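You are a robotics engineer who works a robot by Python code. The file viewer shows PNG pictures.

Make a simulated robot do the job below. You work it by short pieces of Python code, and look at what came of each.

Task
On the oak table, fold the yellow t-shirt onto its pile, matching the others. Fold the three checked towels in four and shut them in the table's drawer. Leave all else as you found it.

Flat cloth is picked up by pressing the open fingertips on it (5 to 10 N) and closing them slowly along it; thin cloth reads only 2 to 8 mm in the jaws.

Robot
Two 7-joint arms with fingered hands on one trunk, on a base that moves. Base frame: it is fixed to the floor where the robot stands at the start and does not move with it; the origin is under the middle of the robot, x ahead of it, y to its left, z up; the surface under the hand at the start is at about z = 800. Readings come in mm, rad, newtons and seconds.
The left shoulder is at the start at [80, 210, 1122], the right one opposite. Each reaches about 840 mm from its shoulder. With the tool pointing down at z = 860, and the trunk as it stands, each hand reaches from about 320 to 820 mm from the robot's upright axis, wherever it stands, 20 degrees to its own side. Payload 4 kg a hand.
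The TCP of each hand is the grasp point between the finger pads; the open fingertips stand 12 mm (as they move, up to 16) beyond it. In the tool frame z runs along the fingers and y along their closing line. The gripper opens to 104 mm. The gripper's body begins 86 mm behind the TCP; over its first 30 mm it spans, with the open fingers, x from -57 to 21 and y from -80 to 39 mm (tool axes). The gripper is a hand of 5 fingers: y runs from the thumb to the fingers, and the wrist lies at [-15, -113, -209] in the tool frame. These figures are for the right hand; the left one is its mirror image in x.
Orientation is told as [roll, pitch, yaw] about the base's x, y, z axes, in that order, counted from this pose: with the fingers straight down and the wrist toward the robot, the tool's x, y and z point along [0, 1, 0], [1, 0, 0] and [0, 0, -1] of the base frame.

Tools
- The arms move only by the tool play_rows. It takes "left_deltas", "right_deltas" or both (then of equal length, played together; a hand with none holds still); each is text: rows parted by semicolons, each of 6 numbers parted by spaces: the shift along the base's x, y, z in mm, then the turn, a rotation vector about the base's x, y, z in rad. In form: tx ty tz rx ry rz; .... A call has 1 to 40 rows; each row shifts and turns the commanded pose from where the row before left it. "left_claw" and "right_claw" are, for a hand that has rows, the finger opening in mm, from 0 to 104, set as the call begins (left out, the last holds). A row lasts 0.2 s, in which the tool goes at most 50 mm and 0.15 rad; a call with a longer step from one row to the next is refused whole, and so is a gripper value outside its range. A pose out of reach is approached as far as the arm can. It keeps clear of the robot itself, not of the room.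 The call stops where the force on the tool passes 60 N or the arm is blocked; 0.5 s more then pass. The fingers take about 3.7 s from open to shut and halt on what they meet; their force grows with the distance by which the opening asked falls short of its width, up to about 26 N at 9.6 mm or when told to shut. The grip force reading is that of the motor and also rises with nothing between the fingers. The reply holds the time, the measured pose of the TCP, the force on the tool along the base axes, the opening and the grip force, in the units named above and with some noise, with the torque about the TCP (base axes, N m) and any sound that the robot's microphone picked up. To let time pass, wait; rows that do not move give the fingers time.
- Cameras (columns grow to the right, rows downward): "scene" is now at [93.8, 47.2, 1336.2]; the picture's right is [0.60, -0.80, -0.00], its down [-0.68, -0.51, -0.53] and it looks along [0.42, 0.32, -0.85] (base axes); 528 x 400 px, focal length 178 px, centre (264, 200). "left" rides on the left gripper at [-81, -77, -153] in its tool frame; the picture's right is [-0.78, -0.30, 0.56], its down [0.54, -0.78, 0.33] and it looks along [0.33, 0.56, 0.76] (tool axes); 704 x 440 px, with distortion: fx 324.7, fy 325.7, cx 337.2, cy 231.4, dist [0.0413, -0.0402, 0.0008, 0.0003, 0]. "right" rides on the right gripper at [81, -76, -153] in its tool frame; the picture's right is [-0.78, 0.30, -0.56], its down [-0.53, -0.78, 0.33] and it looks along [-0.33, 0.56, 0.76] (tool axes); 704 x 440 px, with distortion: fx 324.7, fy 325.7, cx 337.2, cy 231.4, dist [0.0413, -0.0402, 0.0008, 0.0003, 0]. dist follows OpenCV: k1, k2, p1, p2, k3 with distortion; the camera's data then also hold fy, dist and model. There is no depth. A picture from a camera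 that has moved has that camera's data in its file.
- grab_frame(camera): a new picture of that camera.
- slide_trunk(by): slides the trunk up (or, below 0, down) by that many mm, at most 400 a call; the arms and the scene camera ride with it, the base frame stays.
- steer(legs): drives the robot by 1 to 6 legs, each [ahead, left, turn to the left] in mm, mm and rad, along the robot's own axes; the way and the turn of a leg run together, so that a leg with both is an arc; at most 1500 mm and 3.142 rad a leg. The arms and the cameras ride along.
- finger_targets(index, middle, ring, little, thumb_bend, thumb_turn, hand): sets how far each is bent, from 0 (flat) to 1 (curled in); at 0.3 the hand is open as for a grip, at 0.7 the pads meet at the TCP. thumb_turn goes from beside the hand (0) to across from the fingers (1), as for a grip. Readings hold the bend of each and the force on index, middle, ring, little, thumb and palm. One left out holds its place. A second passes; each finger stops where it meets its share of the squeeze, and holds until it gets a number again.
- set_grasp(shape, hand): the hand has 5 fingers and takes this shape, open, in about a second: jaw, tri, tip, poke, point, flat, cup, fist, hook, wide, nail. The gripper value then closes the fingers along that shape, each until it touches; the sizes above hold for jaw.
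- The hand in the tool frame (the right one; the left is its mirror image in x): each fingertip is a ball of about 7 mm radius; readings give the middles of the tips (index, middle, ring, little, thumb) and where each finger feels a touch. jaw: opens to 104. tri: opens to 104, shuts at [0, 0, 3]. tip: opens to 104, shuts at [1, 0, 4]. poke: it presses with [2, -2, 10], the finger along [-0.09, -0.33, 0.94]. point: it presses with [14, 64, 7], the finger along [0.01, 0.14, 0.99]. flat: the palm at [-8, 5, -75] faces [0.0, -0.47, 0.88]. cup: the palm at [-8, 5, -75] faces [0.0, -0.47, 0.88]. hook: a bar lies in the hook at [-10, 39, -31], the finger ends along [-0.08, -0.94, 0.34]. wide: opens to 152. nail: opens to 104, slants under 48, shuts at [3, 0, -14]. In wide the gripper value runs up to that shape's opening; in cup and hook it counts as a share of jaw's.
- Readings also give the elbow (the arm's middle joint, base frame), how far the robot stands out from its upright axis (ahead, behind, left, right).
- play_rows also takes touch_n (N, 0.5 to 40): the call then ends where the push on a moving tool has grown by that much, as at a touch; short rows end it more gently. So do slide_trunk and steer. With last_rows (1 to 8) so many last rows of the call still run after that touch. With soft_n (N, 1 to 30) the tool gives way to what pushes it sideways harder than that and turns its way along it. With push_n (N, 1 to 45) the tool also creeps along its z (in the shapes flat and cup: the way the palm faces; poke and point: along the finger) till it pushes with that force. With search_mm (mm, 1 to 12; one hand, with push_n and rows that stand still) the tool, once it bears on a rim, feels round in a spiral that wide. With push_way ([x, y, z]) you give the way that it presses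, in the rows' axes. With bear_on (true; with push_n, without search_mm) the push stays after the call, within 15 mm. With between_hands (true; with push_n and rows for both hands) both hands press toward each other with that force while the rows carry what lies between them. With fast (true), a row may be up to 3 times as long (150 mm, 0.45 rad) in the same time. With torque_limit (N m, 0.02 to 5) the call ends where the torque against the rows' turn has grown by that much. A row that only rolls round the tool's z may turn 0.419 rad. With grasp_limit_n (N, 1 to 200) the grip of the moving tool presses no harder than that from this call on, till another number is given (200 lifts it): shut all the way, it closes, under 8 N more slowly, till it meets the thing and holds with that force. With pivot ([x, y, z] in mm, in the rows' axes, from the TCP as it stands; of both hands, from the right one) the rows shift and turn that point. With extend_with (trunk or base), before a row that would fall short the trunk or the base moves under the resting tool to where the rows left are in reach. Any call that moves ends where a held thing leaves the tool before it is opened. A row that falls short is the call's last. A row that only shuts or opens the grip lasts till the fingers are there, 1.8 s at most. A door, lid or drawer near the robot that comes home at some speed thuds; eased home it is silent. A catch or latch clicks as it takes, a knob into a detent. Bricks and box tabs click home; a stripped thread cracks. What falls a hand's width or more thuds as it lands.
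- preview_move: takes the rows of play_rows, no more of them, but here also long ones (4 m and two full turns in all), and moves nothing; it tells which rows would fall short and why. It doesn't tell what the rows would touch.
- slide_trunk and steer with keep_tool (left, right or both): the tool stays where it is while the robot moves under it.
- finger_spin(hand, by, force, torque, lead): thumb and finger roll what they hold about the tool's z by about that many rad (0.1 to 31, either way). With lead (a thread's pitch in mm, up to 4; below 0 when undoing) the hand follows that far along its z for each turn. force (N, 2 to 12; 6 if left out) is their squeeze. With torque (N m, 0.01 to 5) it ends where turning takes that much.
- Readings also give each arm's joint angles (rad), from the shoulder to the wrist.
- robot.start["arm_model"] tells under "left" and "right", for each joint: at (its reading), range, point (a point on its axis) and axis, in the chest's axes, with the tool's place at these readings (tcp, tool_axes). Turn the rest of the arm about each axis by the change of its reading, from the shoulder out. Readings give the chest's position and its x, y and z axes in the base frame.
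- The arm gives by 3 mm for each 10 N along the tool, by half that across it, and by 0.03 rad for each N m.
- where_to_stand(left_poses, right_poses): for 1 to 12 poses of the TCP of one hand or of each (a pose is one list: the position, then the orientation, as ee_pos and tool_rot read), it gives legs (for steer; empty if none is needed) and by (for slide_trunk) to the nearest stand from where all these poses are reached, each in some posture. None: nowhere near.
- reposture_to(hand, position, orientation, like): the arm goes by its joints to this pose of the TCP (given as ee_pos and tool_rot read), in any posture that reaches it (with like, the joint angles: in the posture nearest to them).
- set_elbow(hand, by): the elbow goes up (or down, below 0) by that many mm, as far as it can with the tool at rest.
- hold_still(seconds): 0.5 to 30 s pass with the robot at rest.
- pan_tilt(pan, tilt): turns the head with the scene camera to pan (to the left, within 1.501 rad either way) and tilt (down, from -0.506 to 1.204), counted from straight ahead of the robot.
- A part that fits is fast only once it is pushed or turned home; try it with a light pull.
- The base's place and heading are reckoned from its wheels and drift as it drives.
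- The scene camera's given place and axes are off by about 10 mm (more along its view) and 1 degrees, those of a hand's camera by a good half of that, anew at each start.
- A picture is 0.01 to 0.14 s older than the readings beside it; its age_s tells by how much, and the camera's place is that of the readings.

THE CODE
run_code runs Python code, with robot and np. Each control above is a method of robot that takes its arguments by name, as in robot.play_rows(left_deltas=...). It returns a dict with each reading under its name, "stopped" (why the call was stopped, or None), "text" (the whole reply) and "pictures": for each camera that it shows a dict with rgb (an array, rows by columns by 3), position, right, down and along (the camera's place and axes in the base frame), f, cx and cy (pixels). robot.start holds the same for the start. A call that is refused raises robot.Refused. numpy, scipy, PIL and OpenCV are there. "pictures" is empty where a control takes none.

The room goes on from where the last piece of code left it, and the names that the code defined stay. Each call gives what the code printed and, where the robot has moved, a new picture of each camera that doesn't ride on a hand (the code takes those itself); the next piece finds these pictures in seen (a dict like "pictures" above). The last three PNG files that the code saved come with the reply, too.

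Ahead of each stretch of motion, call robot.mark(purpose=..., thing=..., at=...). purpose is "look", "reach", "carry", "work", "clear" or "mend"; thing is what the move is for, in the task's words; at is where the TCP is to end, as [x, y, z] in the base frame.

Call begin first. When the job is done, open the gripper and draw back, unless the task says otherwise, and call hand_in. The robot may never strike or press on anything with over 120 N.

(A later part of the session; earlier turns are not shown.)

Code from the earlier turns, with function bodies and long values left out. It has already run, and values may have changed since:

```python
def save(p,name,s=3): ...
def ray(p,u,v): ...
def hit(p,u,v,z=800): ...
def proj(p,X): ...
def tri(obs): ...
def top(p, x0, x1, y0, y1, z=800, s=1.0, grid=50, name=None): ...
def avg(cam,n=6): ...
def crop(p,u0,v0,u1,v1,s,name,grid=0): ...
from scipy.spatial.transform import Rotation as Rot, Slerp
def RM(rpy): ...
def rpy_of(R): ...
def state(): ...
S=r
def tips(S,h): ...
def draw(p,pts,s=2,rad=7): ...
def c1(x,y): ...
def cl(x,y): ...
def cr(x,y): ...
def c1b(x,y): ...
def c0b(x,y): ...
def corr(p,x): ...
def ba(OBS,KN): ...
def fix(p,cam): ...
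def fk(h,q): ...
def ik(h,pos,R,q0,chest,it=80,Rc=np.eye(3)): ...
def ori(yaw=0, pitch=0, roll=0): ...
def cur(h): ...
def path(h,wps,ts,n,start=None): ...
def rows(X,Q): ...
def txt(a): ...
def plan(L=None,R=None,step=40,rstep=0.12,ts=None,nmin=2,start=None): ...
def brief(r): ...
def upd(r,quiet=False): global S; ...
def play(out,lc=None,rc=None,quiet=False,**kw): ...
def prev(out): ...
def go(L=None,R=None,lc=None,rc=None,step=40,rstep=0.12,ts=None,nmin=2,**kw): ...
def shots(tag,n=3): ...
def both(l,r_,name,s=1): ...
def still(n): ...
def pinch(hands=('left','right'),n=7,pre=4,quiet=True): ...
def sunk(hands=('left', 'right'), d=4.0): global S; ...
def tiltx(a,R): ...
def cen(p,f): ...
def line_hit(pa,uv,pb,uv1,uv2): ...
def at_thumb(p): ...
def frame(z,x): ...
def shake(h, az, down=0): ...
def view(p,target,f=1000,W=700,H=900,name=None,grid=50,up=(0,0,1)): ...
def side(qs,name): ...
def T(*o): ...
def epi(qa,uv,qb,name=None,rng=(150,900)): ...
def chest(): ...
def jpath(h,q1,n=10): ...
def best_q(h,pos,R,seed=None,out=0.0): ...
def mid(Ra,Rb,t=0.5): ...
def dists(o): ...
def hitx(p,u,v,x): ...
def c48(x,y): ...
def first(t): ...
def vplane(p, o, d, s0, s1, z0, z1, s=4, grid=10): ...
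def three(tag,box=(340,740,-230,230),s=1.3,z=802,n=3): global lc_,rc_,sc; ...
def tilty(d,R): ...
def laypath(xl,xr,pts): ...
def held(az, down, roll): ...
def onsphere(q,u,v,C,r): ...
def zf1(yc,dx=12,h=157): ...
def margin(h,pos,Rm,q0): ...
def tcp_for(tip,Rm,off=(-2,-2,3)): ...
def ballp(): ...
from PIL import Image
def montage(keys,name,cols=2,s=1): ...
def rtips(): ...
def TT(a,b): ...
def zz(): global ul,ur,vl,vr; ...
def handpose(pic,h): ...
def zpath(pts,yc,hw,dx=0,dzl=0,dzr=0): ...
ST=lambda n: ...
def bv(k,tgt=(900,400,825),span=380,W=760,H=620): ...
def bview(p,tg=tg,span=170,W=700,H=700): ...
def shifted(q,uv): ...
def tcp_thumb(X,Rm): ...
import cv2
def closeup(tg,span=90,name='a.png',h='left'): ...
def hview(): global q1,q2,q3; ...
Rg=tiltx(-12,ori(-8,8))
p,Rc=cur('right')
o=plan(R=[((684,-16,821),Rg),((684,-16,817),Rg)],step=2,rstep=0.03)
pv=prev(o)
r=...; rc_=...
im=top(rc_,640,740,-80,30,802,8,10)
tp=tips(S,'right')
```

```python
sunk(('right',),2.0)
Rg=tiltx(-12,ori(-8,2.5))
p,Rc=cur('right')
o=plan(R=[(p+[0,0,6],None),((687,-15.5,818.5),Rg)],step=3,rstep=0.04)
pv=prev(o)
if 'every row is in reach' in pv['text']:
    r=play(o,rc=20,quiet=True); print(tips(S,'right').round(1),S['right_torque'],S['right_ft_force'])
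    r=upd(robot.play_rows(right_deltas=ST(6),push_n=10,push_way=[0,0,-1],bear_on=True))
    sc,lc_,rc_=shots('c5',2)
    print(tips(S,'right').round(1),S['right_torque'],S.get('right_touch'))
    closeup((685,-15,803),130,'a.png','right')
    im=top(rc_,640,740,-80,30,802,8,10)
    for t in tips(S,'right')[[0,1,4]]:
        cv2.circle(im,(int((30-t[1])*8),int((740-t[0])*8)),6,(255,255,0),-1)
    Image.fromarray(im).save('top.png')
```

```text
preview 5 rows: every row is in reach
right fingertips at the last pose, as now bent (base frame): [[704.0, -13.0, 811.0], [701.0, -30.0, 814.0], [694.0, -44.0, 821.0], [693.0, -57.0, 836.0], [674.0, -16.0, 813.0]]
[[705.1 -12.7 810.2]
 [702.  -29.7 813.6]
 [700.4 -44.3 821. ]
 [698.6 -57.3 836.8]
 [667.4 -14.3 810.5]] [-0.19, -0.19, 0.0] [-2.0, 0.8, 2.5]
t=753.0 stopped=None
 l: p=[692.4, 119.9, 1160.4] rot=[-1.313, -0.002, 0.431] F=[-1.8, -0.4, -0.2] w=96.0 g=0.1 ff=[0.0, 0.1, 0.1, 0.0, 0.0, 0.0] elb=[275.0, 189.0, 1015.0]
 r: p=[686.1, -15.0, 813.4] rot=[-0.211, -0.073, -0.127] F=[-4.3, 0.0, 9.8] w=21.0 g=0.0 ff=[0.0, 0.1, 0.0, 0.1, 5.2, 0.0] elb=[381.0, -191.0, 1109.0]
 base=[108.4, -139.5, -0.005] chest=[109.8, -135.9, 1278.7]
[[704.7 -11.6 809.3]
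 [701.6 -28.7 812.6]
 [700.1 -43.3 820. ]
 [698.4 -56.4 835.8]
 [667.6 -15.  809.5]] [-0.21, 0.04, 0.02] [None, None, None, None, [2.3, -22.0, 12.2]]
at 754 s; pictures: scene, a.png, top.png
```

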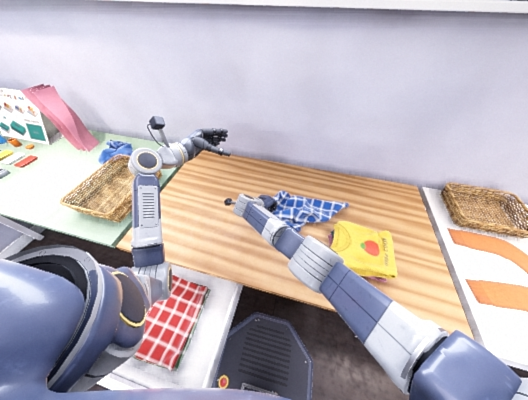

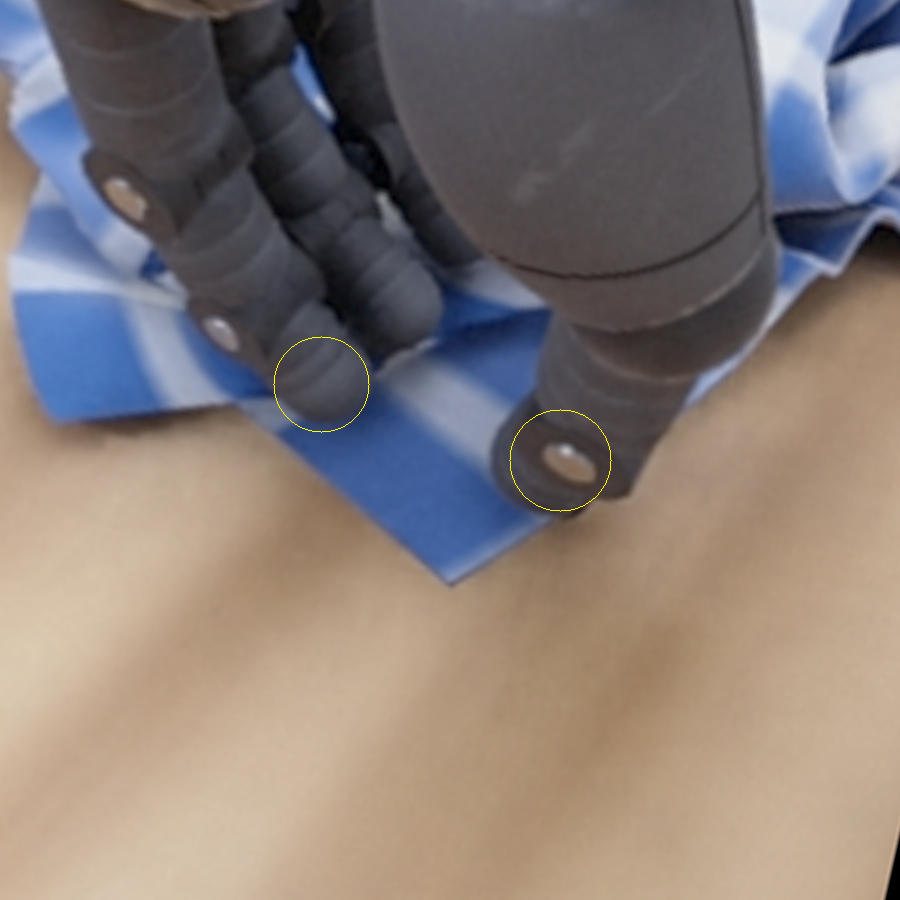

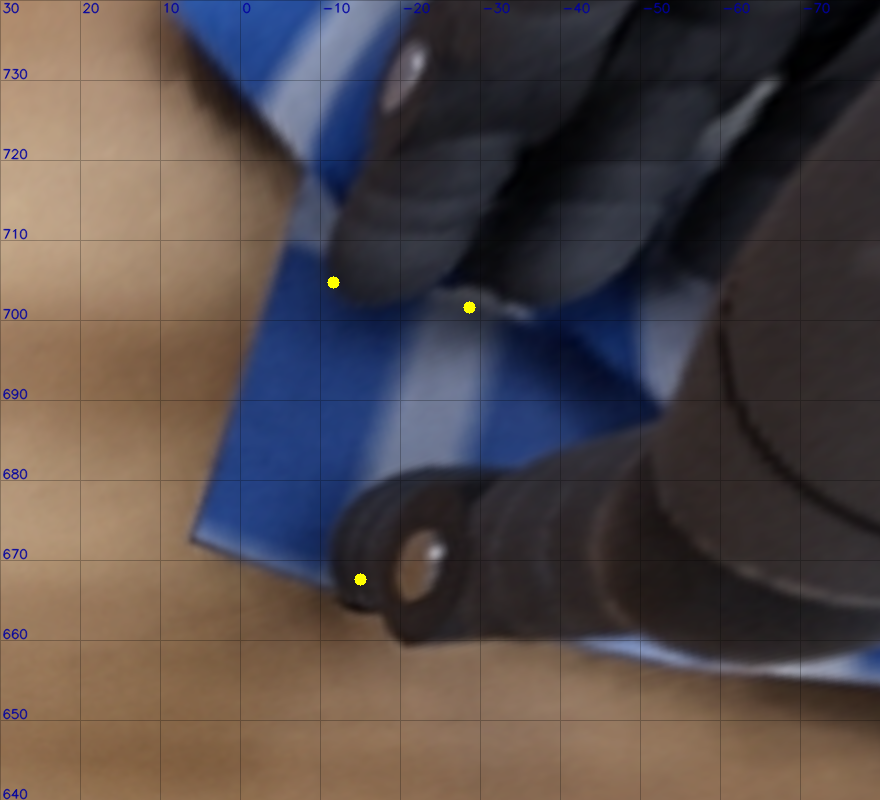

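```python
r=upd(robot.play_rows(right_deltas=ST(2),right_claw=0,push_n=10,push_way=[0,0,-1]))
sc,lc_,rc_=shots('c6',2)
print(tips(S,'right').round(1),S.get('right_touch'))
closeup((685,-15,803),130,'a.png','right')
```

```text
t=757.8 stopped=None
 l: p=[692.3, 119.5, 1160.5] rot=[-1.313, -0.002, 0.431] F=[-1.9, -0.3, -1.0] w=96.0 g=0.0 ff=[0.2, 0.0, 0.0, 0.1, 0.0, 0.1] elb=[275.0, 189.0, 1015.0]
 r: p=[687.8, -15.0, 812.2] rot=[-0.208, -0.082, -0.129] F=[-1.1, 0.3, 10.8] w=0.0 g=26.0 ff=[0.0, 0.0, 0.1, 0.1, 0.0, 0.0] elb=[381.0, -190.0, 1111.0]
 base=[108.5, -139.6, -0.005] chest=[110.0, -136.2, 1278.7]
[[688.9  -9.2 807.1]
 [690.9 -24.1 809.3]
 [682.5 -41.4 816.8]
 [681.  -54.3 832.9]
 [686.1 -16.8 810.5]] None
at 758 s; pictures: scene, a.png
```

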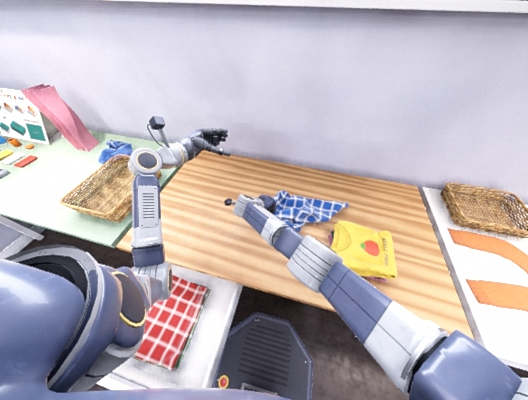

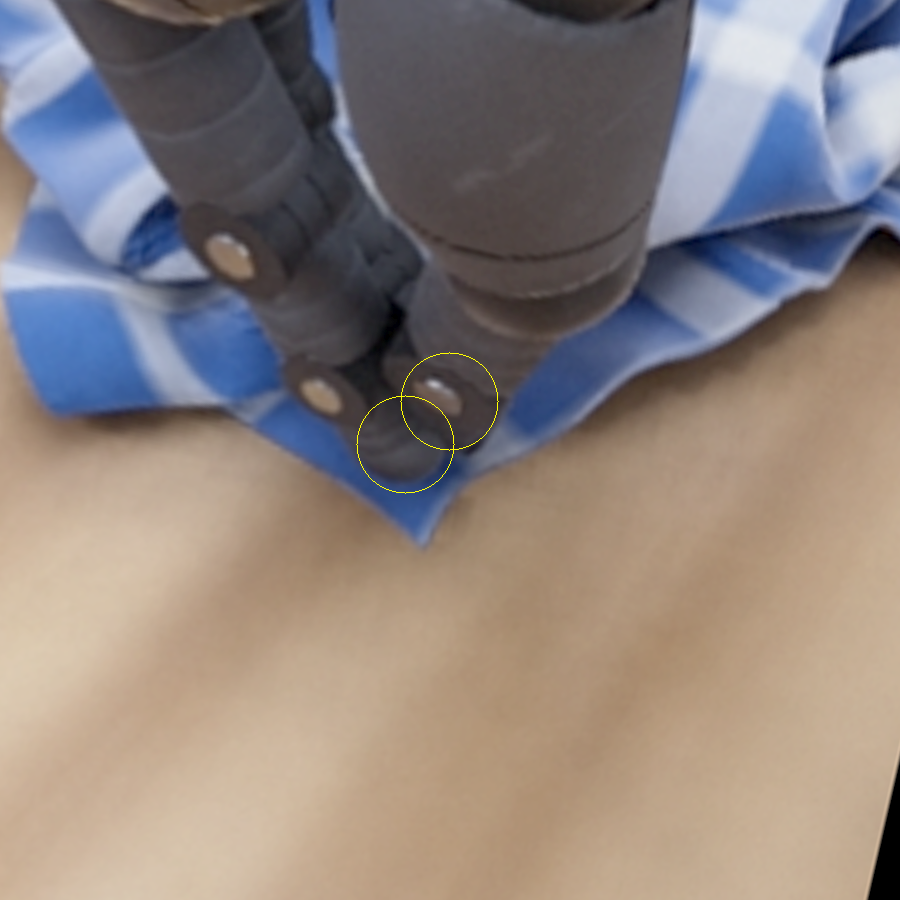

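```python
sunk(('right',),3.0)
p,Rc=cur('right')
o=plan(R=[(p+[0,0,38],None)],step=8)
r=play(o)
sc,lc_,rc_=shots('c7',2)
print(tips(S,'right').round(1),S.get('right_touch'))
closeup(np.array(S['right_ee_pos'])+[0,0,-15],150,'a.png','right')
both(lc_,rc_,'both.png')
```

```text
t=761.9 stopped=None
 l: p=[693.1, 120.2, 1160.1] rot=[-1.313, 0.0, 0.431] F=[-1.6, 0.2, -1.4] w=96.0 g=0.0 ff=[0.0, 0.1, 0.0, 0.0, 0.0, 0.0] elb=[275.0, 189.0, 1015.0]
 r: p=[686.9, -16.7, 845.6] rot=[-0.211, -0.077, -0.131] F=[-2.0, 0.1, -1.7] w=0.0 g=2.8 ff=[0.0, 0.0, 0.0, 0.0, 0.0, 0.1] elb=[385.0, -212.0, 1097.0]
 base=[108.5, -139.5, -0.005] chest=[111.6, -135.4, 1278.6]
[[690.5 -11.  840.5]
 [689.2 -29.3 842.9]
 [686.1 -43.1 850.3]
 [685.4 -56.1 866.7]
 [683.2 -18.9 843.2]] None
at 763 s; pictures: scene, a.png, both.png
```

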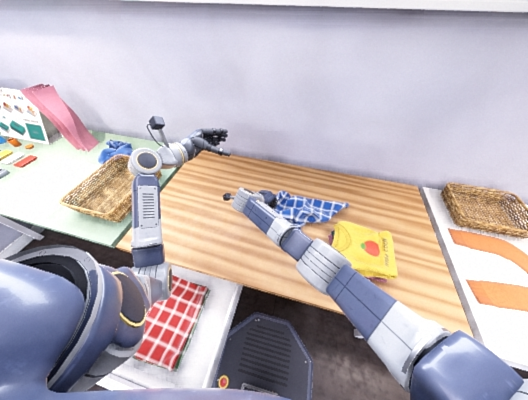

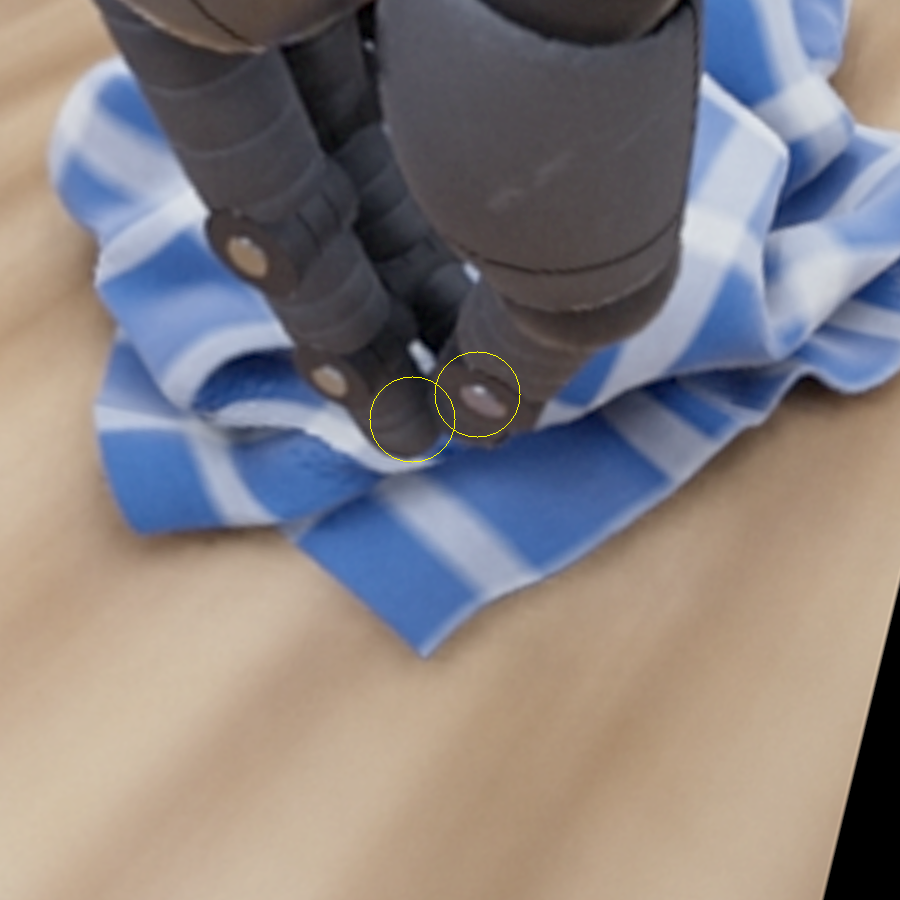

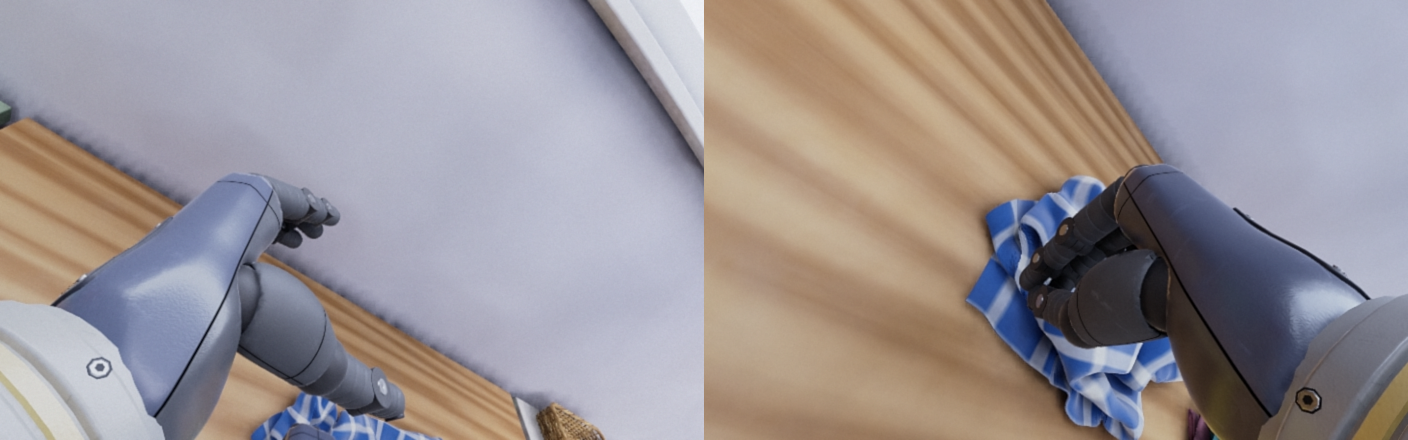

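```python
im=top(rc_,630,780,-130,50,803,5,10); Image.fromarray(im).save('top.png')
```

```text
at 763 s; pictures: top.png
```

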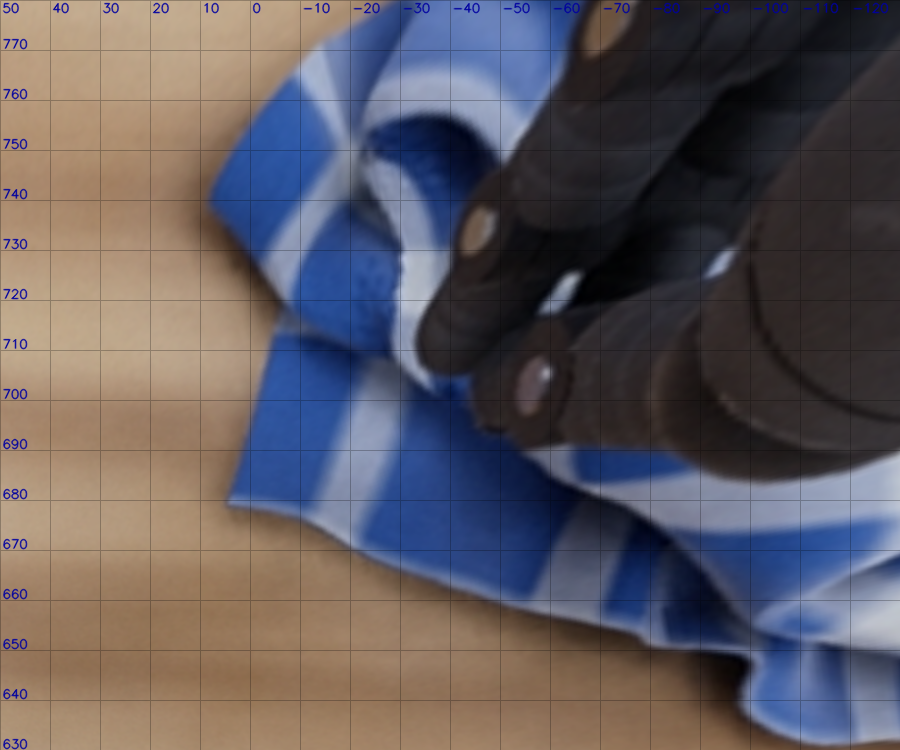

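```python
robot.mark(purpose='mend',thing='blue checked towel',at=[687,-23,813])
Rh=ori(-20,8)
o=plan(R=[((686,-22,828),Rh),((687,-23,815),Rh)],step=7,rstep=0.06)
pv=prev(o)
if 'every row is in reach' in pv['text']:
    r=play(o,quiet=True)
    r=upd(robot.play_rows(right_deltas=ST(4),push_n=9,push_way=[0,0,-1],bear_on=True))
    sc,lc_,rc_=shots('c8',2)
    print(tips(S,'right').round(1),S.get('right_touch'))
    closeup((690,-23,803),150,'a.png','right')
```

```text
preview 8 rows: every row is in reach
right fingertips at the last pose, as now bent (base frame): [[692.0, -17.0, 812.0], [687.0, -35.0, 812.0], [680.0, -49.0, 815.0], [675.0, -64.0, 828.0], [682.0, -23.0, 813.0]]
t=765.8 stopped=None
 l: p=[692.6, 119.7, 1160.1] rot=[-1.313, -0.002, 0.431] F=[-1.7, 0.3, -1.2] w=96.0 g=0.0 ff=[0.1, 0.0, 0.0, 0.0, 0.0, 0.0] elb=[275.0, 188.0, 1015.0]
 r: p=[687.2, -22.8, 811.9] rot=[-0.007, -0.143, -0.34] F=[0.1, -1.6, 9.2] w=0.0 g=26.1 ff=[0.0, 0.0, 0.0, 0.0, 0.0, 0.0] elb=[373.0, -223.0, 1078.0]
 base=[108.5, -139.6, -0.005] chest=[110.3, -136.2, 1278.8]
[[691.3 -17.1 807.7]
 [684.7 -35.5 808.2]
 [677.2 -47.9 810.4]
 [671.8 -62.5 824.2]
 [690.8 -26.4 812.6]] None
at 766 s; pictures: scene, a.png
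```

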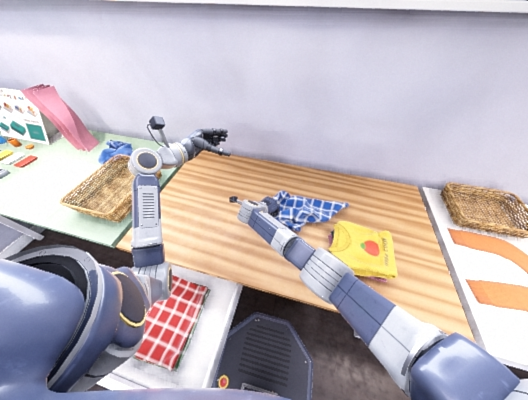

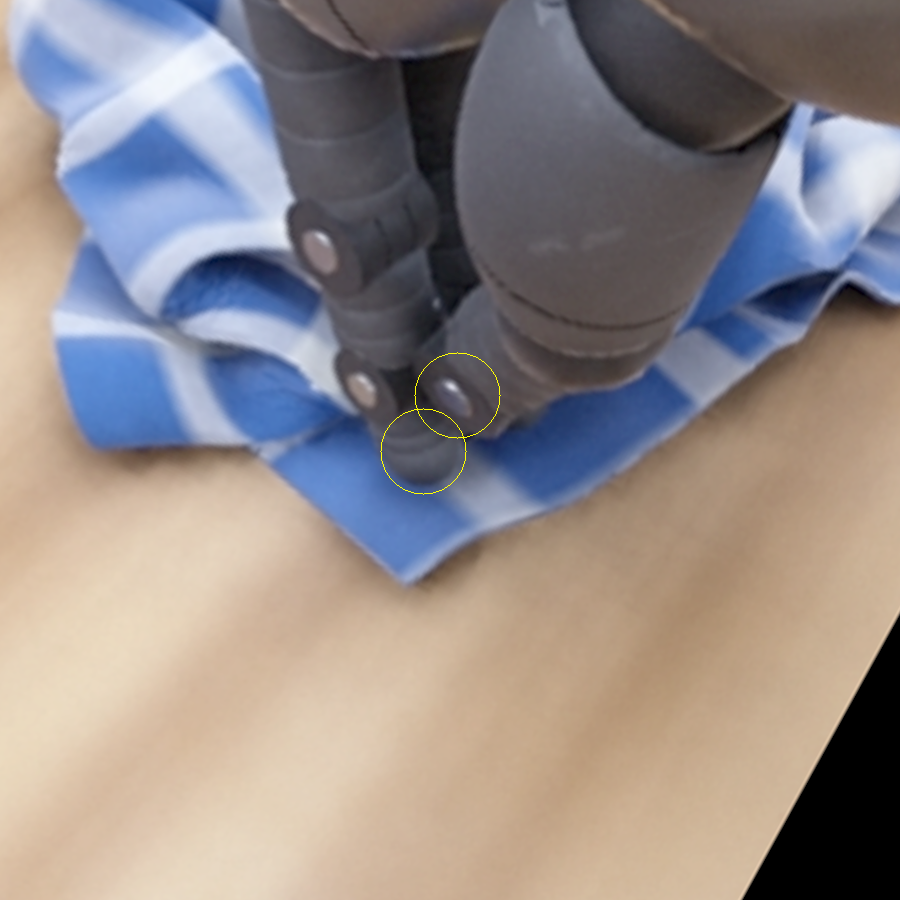

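```python
def rotrows(Ra,Rb,n,tail=0,sh=(0,0,0)):
    v=Rot.from_matrix(Rb@Ra.T).as_rotvec()/n
    return np.array([np.r_[np.array(sh)/n,v]]*n+[np.zeros(6)]*tail)
r=upd(robot.play_rows(right_deltas=txt(rotrows(ori(-20,8),ori(-20,5.5),4,2)),right_claw=24,push_n=9,push_way=[0,0,-1],bear_on=True))
sc,lc_,rc_=shots('c9',2)
print(tips(S,'right').round(1),S.get('right_touch'))
closeup((690,-23,803),150,'a.png','right')
```

```text
t=770.0 stopped=None
 l: p=[692.6, 119.8, 1160.3] rot=[-1.313, -0.002, 0.431] F=[-1.8, 0.3, -1.2] w=96.0 g=0.1 ff=[0.0, 0.0, 0.0, 0.1, 0.0, 0.1] elb=[275.0, 189.0, 1015.0]
 r: p=[689.7, -21.5, 813.7] rot=[0.005, -0.099, -0.339] F=[0.7, 0.8, 12.5] w=26.9 g=3.6 ff=[0.0, 0.0, 0.0, 0.0, 0.1, 0.0] elb=[377.0, -224.0, 1080.0]
 base=[108.5, -139.5, -0.005] chest=[110.3, -136.3, 1278.7]
[[709.6 -22.1 812.3]
 [704.1 -38.2 811.7]
 [698.6 -52.9 815.1]
 [694.7 -69.4 828.5]
 [669.8 -14.7 809.4]] None
at 770 s; pictures: scene, a.png
```

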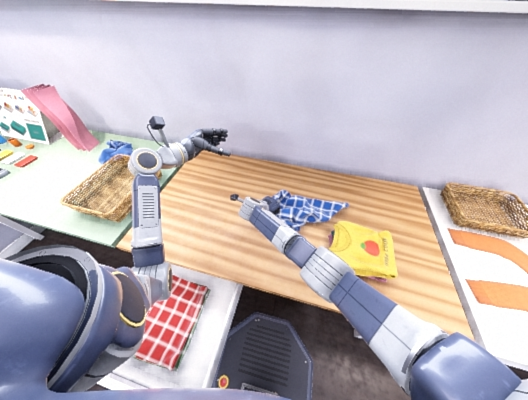

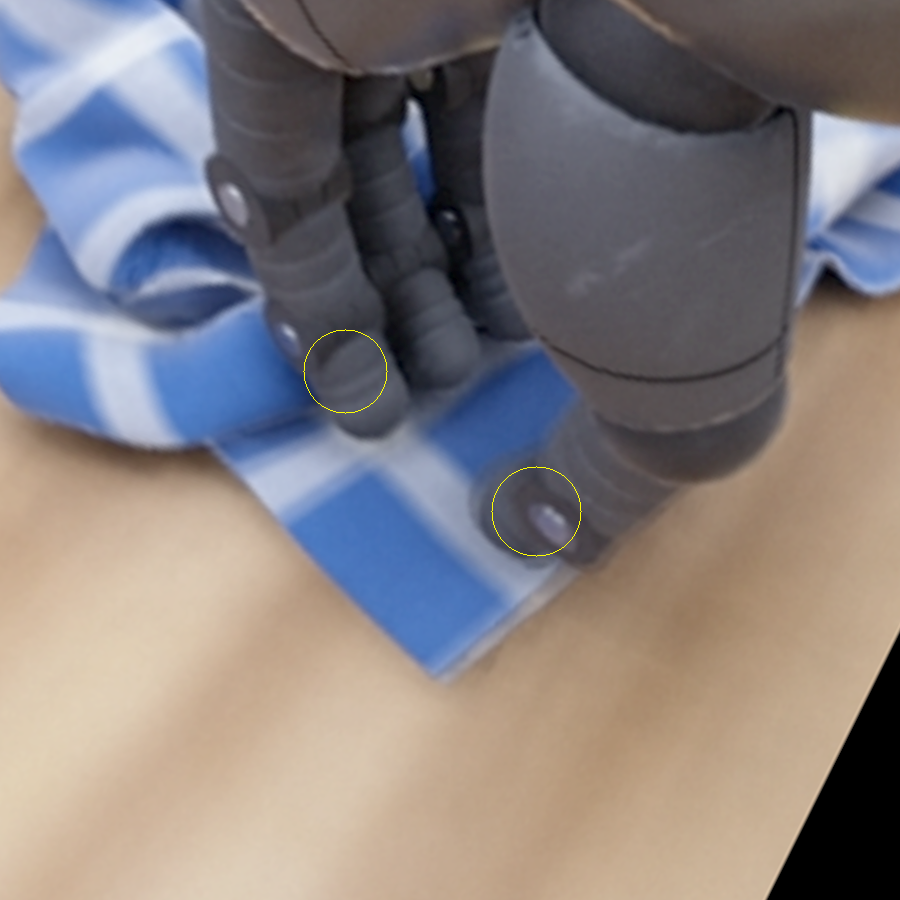

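```python
r=upd(robot.play_rows(right_deltas=txt(rotrows(ori(-20,5.5),ori(-20,2),4,3)),right_claw=52,push_n=9,push_way=[0,0,-1],bear_on=True))
r=upd(robot.hold_still(0.6),True)
sc,lc_,rc_=shots('c10',2)
print(tips(S,'right').round(1),S.get('right_touch'),S['right_grip_width'],S['right_ft_force'])
closeup((690,-23,803),170,'a.png','right')
im=top(rc_,610,790,-130,60,803,5,10)
for t in tips(S,'right')[[0,1,2,4]]:
    cv2.circle(im,(int((60-t[1])*5),int((790-t[0])*5)),6,(255,255,0),-1)
Image.fromarray(im).save('top.png')
```

```text
t=774.4 stopped=None
 l: p=[692.9, 119.9, 1160.4] rot=[-1.313, -0.002, 0.431] F=[-2.3, -0.2, -1.8] w=96.0 g=0.0 ff=[0.1, 0.0, 0.0, 0.0, 0.1, 0.0] elb=[275.0, 189.0, 1015.0]
 r: p=[687.8, -21.4, 810.6] rot=[0.004, -0.035, -0.342] F=[-0.1, 1.1, 8.2] w=35.3 g=2.9 ff=[0.1, 0.1, 0.1, 0.0, 0.0, 0.0] elb=[379.0, -222.0, 1084.0]
 base=[108.4, -139.5, -0.005] chest=[110.7, -135.8, 1278.6]
Traceback (most recent call last):
  File "code275", line 3, in <module>
    r=upd(robot.hold_still(0.6),True)
          ~~~~~~~~~~~~~~~~^^^^^
TypeError: Robot.__getattr__.<locals>.call() takes 0 positional arguments but 1 was given
at 774 s; pictures: scene
```

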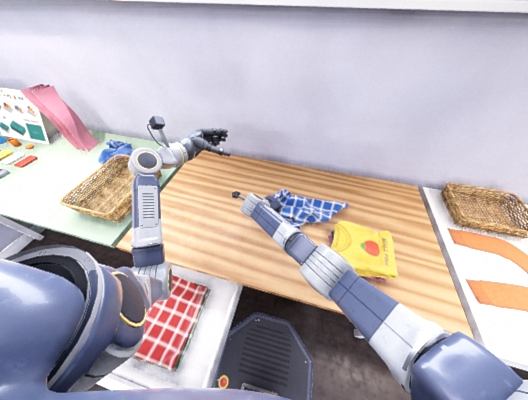

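```python
r=upd(robot.hold_still(seconds=0.5),True)
sc,lc_,rc_=shots('c10',2)
print(tips(S,'right').round(1),S.get('right_touch'),S['right_grip_width'],S['right_ft_force'],S['right_bend'],S['right_fingertips'])
closeup((690,-23,803),170,'a.png','right')
im=top(rc_,610,790,-130,60,803,5,10)
for t in tips(S,'right')[[0,1,2,4]]:
    cv2.circle(im,(int((60-t[1])*5),int((790-t[0])*5)),6,(255,255,0),-1)
Image.fromarray(im).save('top.png')
```

```text
[[709.9 -23.  808.6]
 [705.8 -39.5 808.2]
 [694.  -52.1 812.3]
 [690.2 -68.5 823.9]
 [673.3 -14.5 809.6]] None 29.5 [1.0, 1.0, 8.6] [0.6, 0.59, 0.64, 0.63, 0.59, 1.0] [[5.8, 20.5, 3.5], [-11.1, 22.2, 3.9], [-26.9, 15.4, -0.5], [-43.6, 17.8, -12.1], [1.6, -16.8, 1.1]]
at 777 s; pictures: scene, a.png, top.png
```

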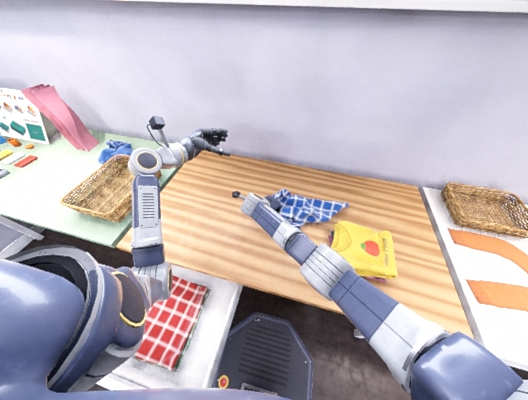

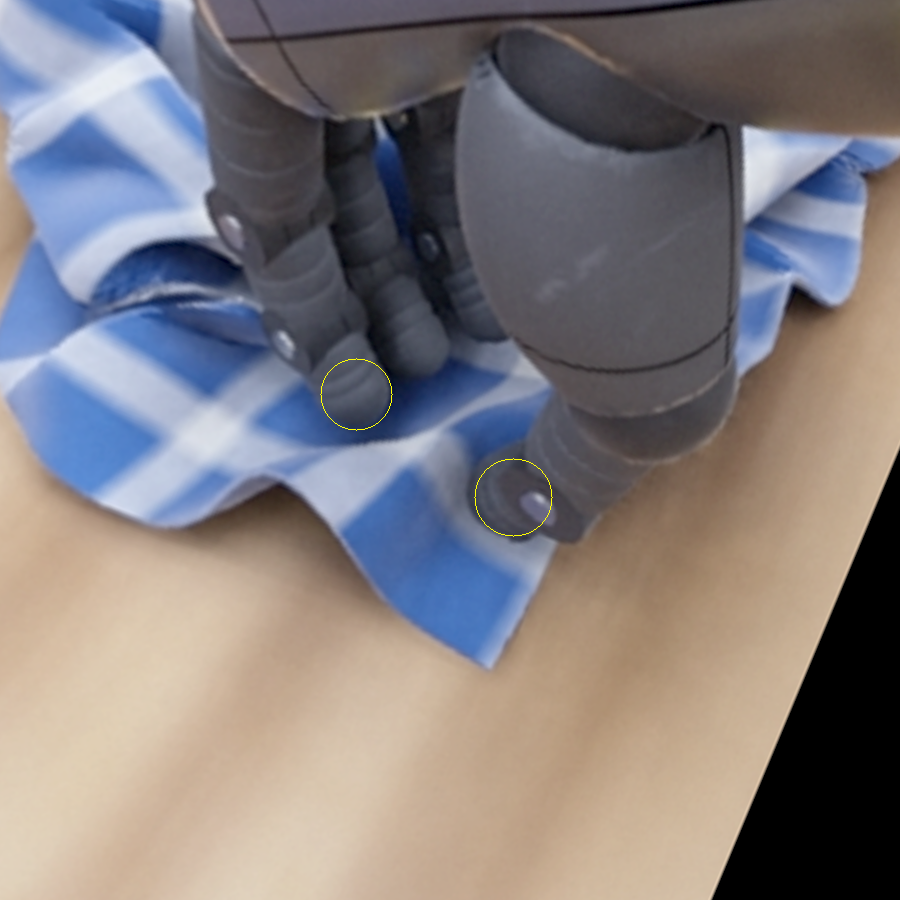

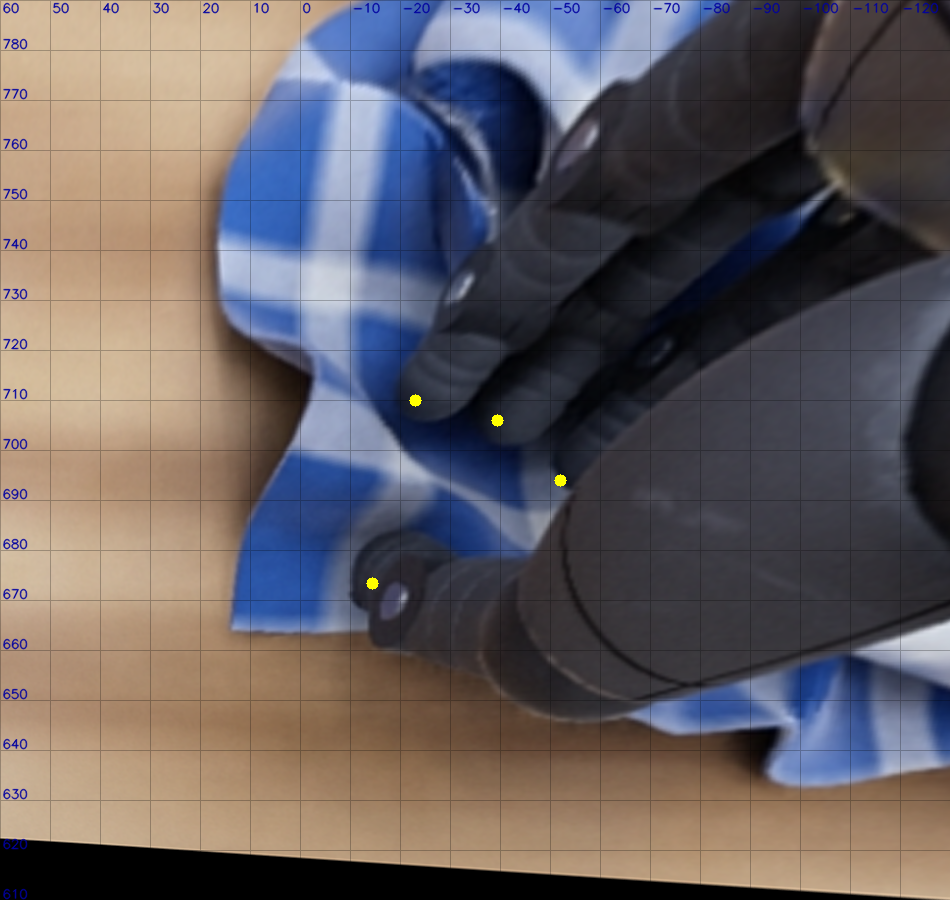

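```python
r=upd(robot.play_rows(right_deltas=ST(2),right_claw=0,push_n=9,push_way=[0,0,-1]))
sc,lc_,rc_=shots('c11',2)
print(tips(S,'right').round(1),S['right_fingertips'])
closeup((690,-23,803),170,'a.png','right')
```

```text
t=780.7 stopped=None
 l: p=[692.1, 119.7, 1160.7] rot=[-1.313, -0.002, 0.431] F=[-1.9, 0.0, -2.2] w=96.0 g=0.2 ff=[0.1, 0.0, 0.0, 0.0, 0.0, 0.0] elb=[275.0, 189.0, 1015.0]
 r: p=[687.5, -21.8, 810.2] rot=[0.004, -0.042, -0.342] F=[-2.9, -0.3, 10.9] w=12.7 g=25.9 ff=[0.2, 0.0, 0.1, 0.0, 0.0, 0.0] elb=[379.0, -222.0, 1084.0]
 base=[108.4, -139.6, -0.005] chest=[109.8, -136.2, 1278.8]
[[699.3 -20.3 808.3]
 [694.8 -36.7 807.4]
 [688.2 -50.6 809. ]
 [683.6 -64.7 822. ]
 [685.2 -19.9 811.1]] [[5.3, 10.5, 2.4], [-11.6, 11.7, 3.2], [-26.9, 10.3, 1.5], [-41.7, 11.2, -11.5], [1.0, -2.8, -1.0]]
at 781 s; pictures: scene, a.png
```

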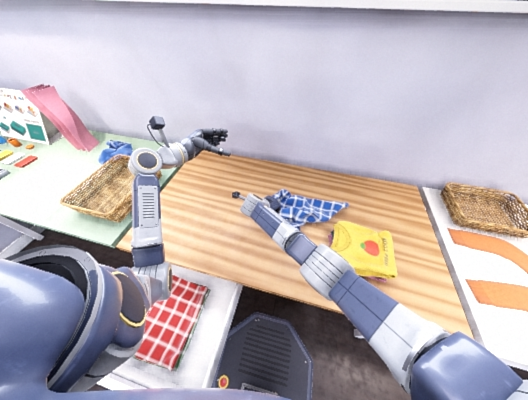

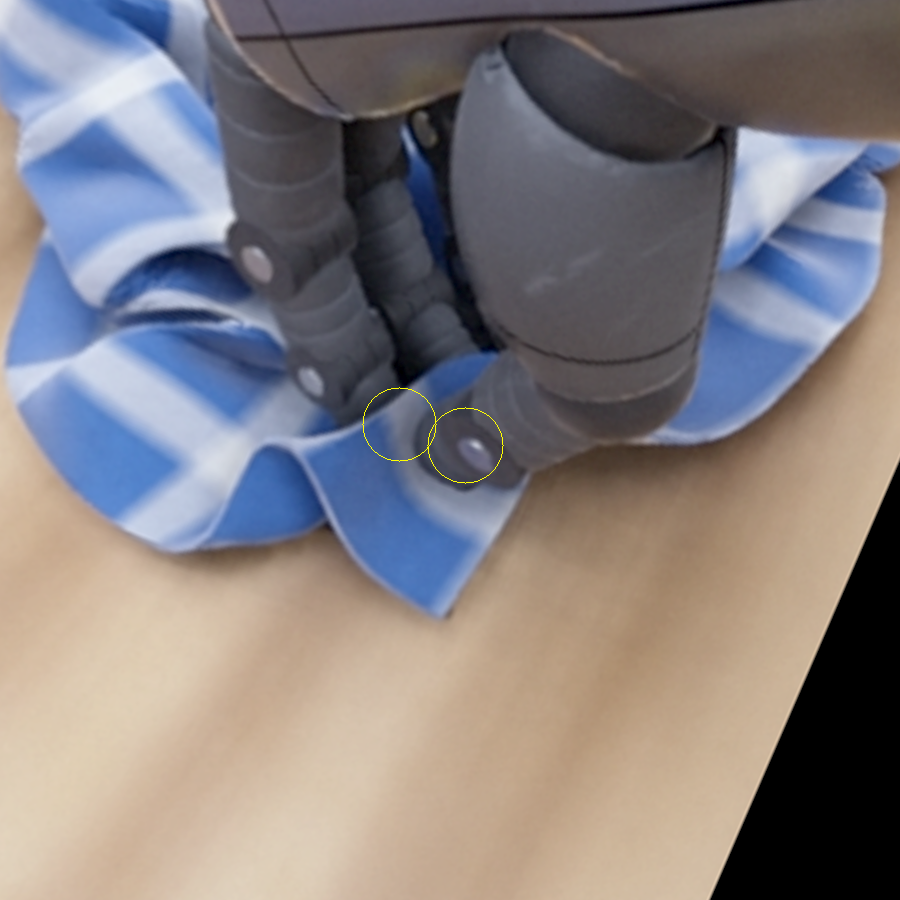

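```python
r=upd(robot.play_rows(right_deltas=ST(4)),True); print(S['right_grip_width'],S['right_grasp_force'],S['right_ee_pos'])
sunk(('right',),2.0)
p,Rc=cur('right')
o=plan(R=[(p+[-3,0,30],None),(p+[-6,0,65],ori(-14,8))],step=8)
r=play(o)
sc,lc_,rc_=shots('c12',2)
print(tips(S,'right').round(1),S['right_fingertips'])
closeup(np.array(S['right_ee_pos'])+[0,0,-15],170,'a.png','right')
both(lc_,rc_,'both.png')
```

```text
4.8 26.6 [688.2, -22.2, 811.5]
t=786.4 stopped=None
 l: p=[693.2, 120.2, 1160.1] rot=[-1.313, 0.0, 0.431] F=[-1.7, -0.8, -1.2] w=96.0 g=0.1 ff=[0.1, 0.0, 0.1, 0.0, 0.0, 0.0] elb=[275.0, 189.0, 1015.0]
 r: p=[680.2, -23.3, 870.4] rot=[-0.005, -0.126, -0.248] F=[-0.9, 2.0, -1.3] w=0.8 g=25.7 ff=[0.1, 0.0, 0.0, 0.0, 0.1, 0.0] elb=[371.0, -254.0, 1060.0]
 base=[108.5, -139.5, -0.005] chest=[111.6, -135.7, 1278.6]
[[691.9 -18.1 866.2]
 [686.3 -35.8 867.1]
 [675.6 -50.7 869.8]
 [672.1 -64.4 882.6]
 [677.6 -21.9 869.6]] [[7.9, 9.5, 5.4], [-10.6, 8.5, 4.5], [-27.7, 2.2, 1.0], [-41.9, 3.8, -11.6], [0.7, -2.9, 0.4]]
at 787 s; pictures: scene, a.png, both.png
```

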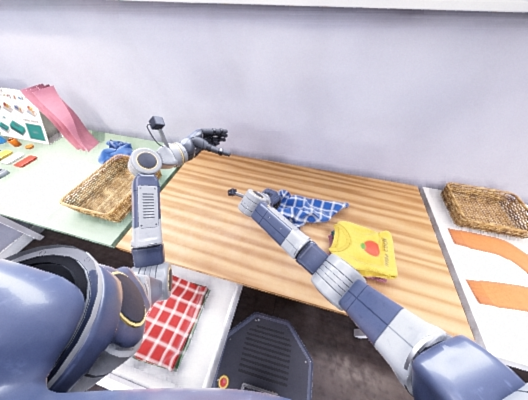

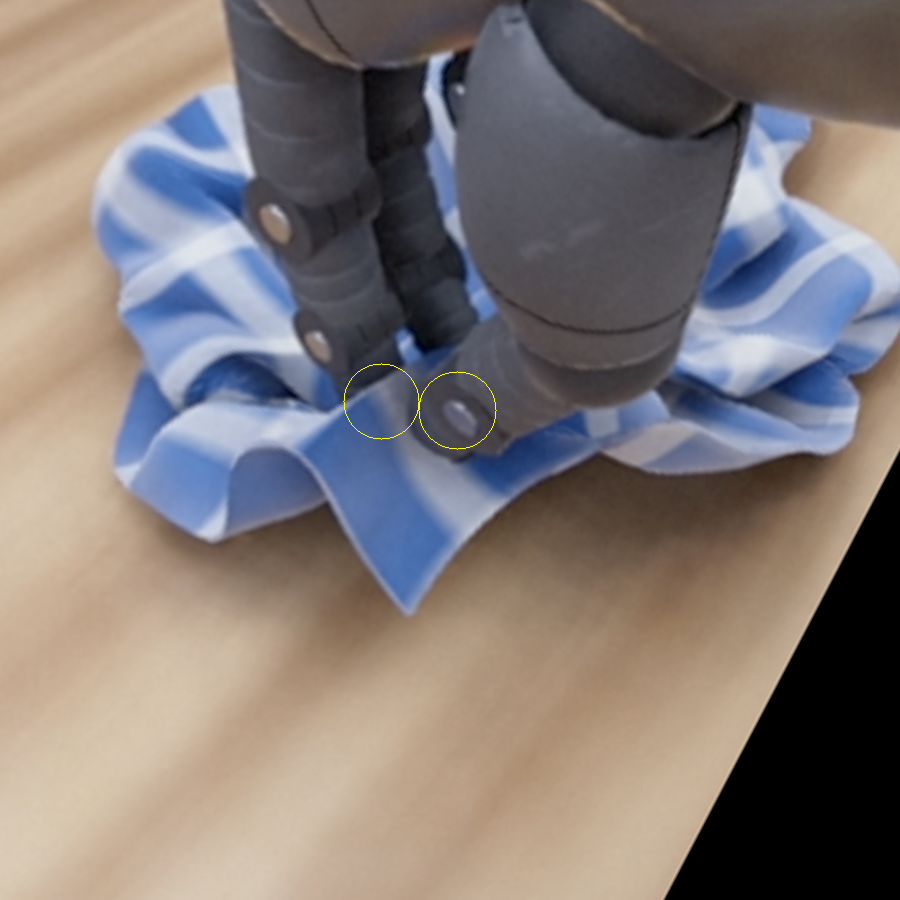

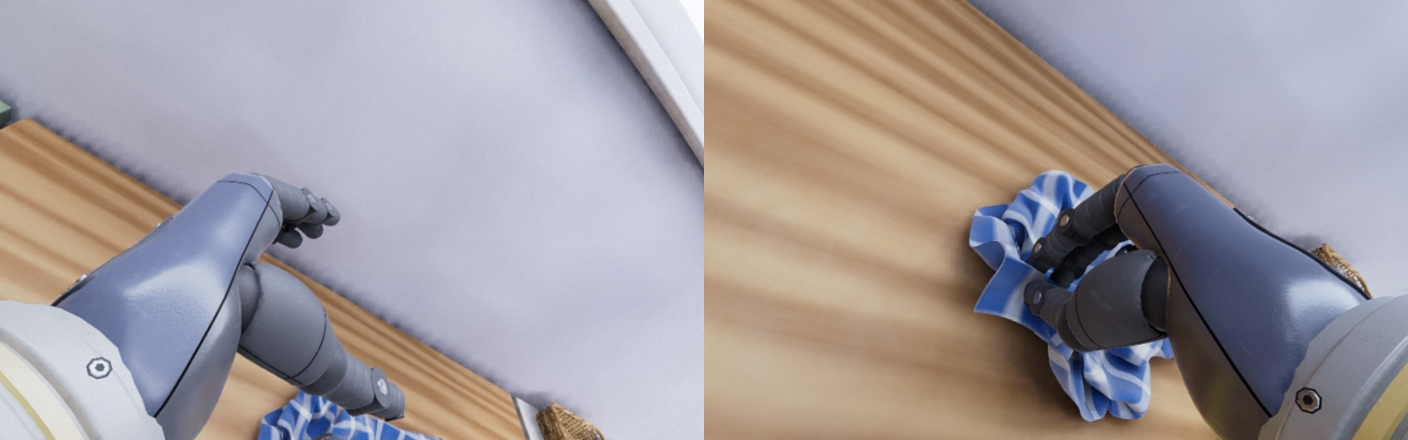

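```python
robot.mark(purpose='carry',thing='blue checked towel',at=[720,-100,1478])
o=plan(R=[((690,-75,1000),ori(0,18)),((710,-100,1230),ori(12,38)),((720,-100,1478),ori(20,55))],step=26,rstep=0.06)
pv=prev(o)
if 'every row is in reach' in pv['text']:
    r=play(o)
    r=upd(robot.hold_still(seconds=1.0),True)
    sc,lc_,rc_=shots('c13',2)
    print(S['right_grip_width'],S['right_grasp_force'],S['right_fingertips'])
    both(lc_,rc_,'both.png'); save(sc,'a.png',2)
```

```text
preview 26 rows: every row is in reach
right fingertips at the last pose, as now bent (base frame): [[727.0, -88.0, 1483.0], [732.0, -107.0, 1482.0], [732.0, -125.0, 1479.0], [728.0, -142.0, 1487.0], [719.0, -97.0, 1475.0]]
t=792.6 stopped=None
 l: p=[693.2, 120.1, 1160.0] rot=[-1.313, 0.0, 0.431] F=[-1.9, -0.7, -1.2] w=96.0 g=0.1 ff=[0.1, 0.0, 0.0, 0.0, 0.1, 0.1] elb=[275.0, 189.0, 1015.0]
 r: p=[720.7, -98.8, 1478.6] rot=[-0.009, -0.962, 0.359] F=[-1.6, -0.6, -2.0] w=0.0 g=25.8 ff=[0.0, 0.1, 0.0, 0.0, 0.1, 0.0] elb=[483.0, -318.0, 1232.0]
 base=[108.5, -139.5, -0.005] chest=[111.8, -136.2, 1278.2]
0.0 26.0 [[8.1, 8.7, 4.8], [-11.3, 5.7, 4.6], [-27.0, 1.2, 1.0], [-44.0, 3.2, -11.6], [0.3, -3.6, 1.4]]
at 794 s; pictures: scene, both.png, a.png
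```

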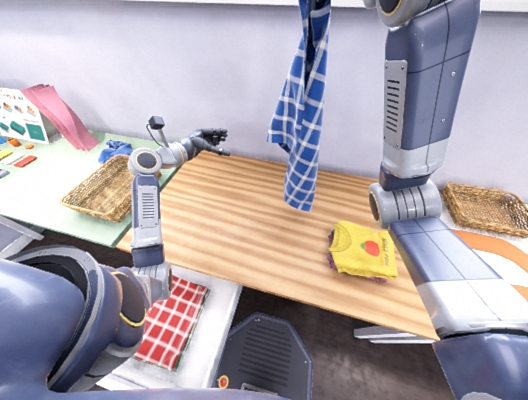

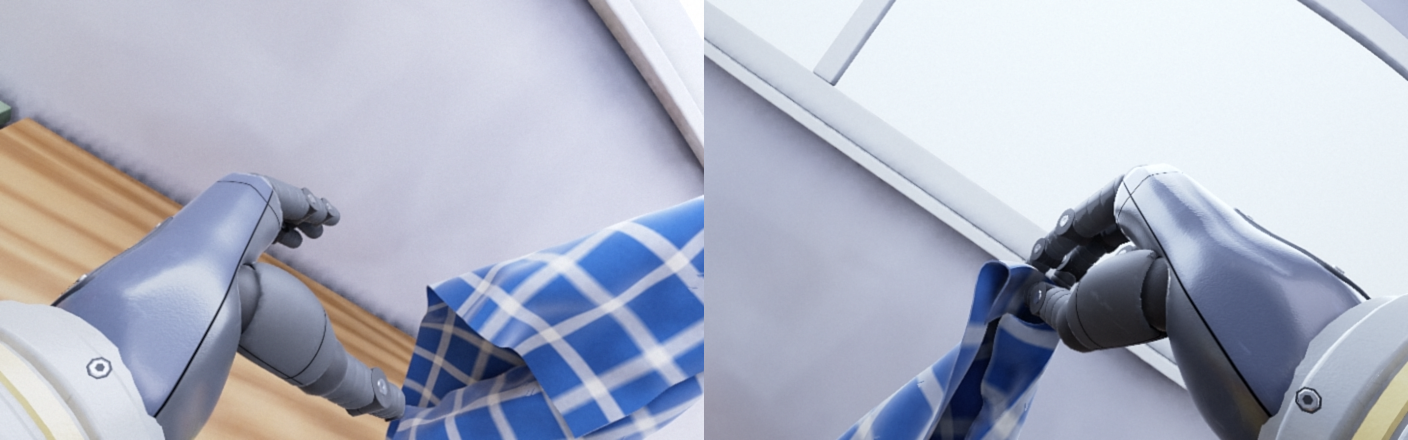

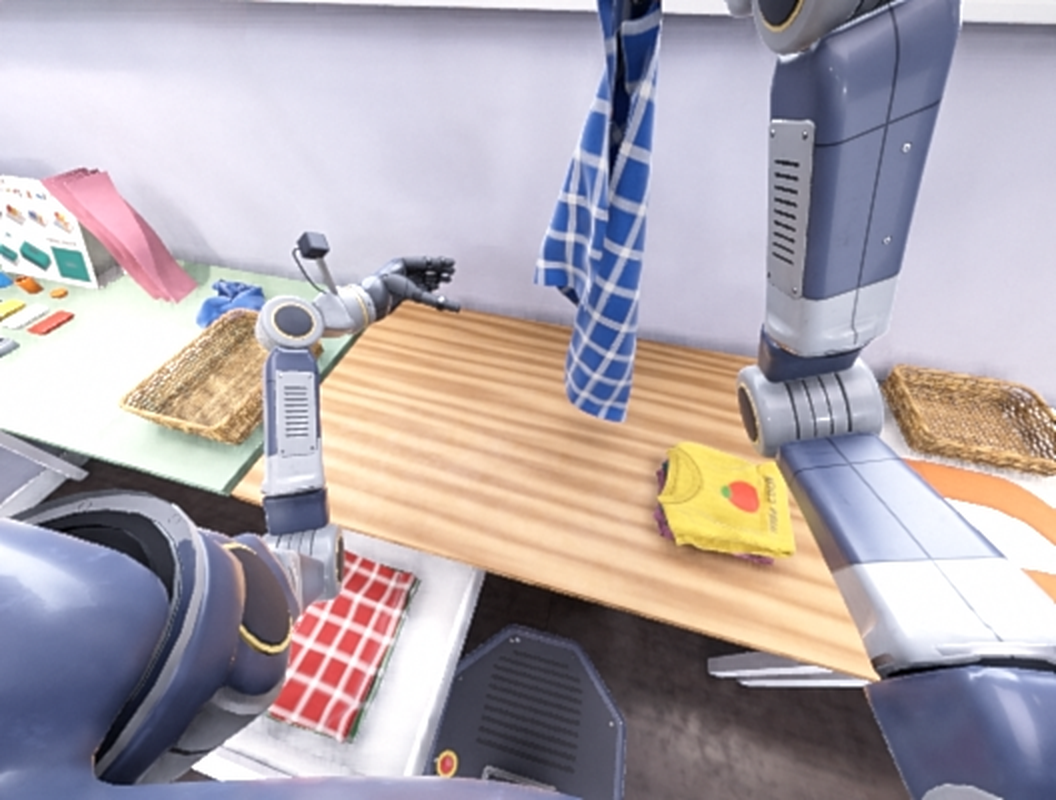

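```python
sc,lc_,rc_=shots('c14',5)
tg=(720,-90,1170)
qa=bview(sc,tg,330,700,900); qb=bview(lc_,tg,330,700,900)
Image.fromarray(np.hstack([qa['rgb'],qb['rgb']])).save('a.png')
print(sc['position'],lc_['position'],rc_['position'])
```

```text
[ 227.697 -114.913 1497.139] [ 567.782  211.367 1278.28 ] [ 534.553  -81.695 1501.265]
at 798 s; pictures: a.png
```

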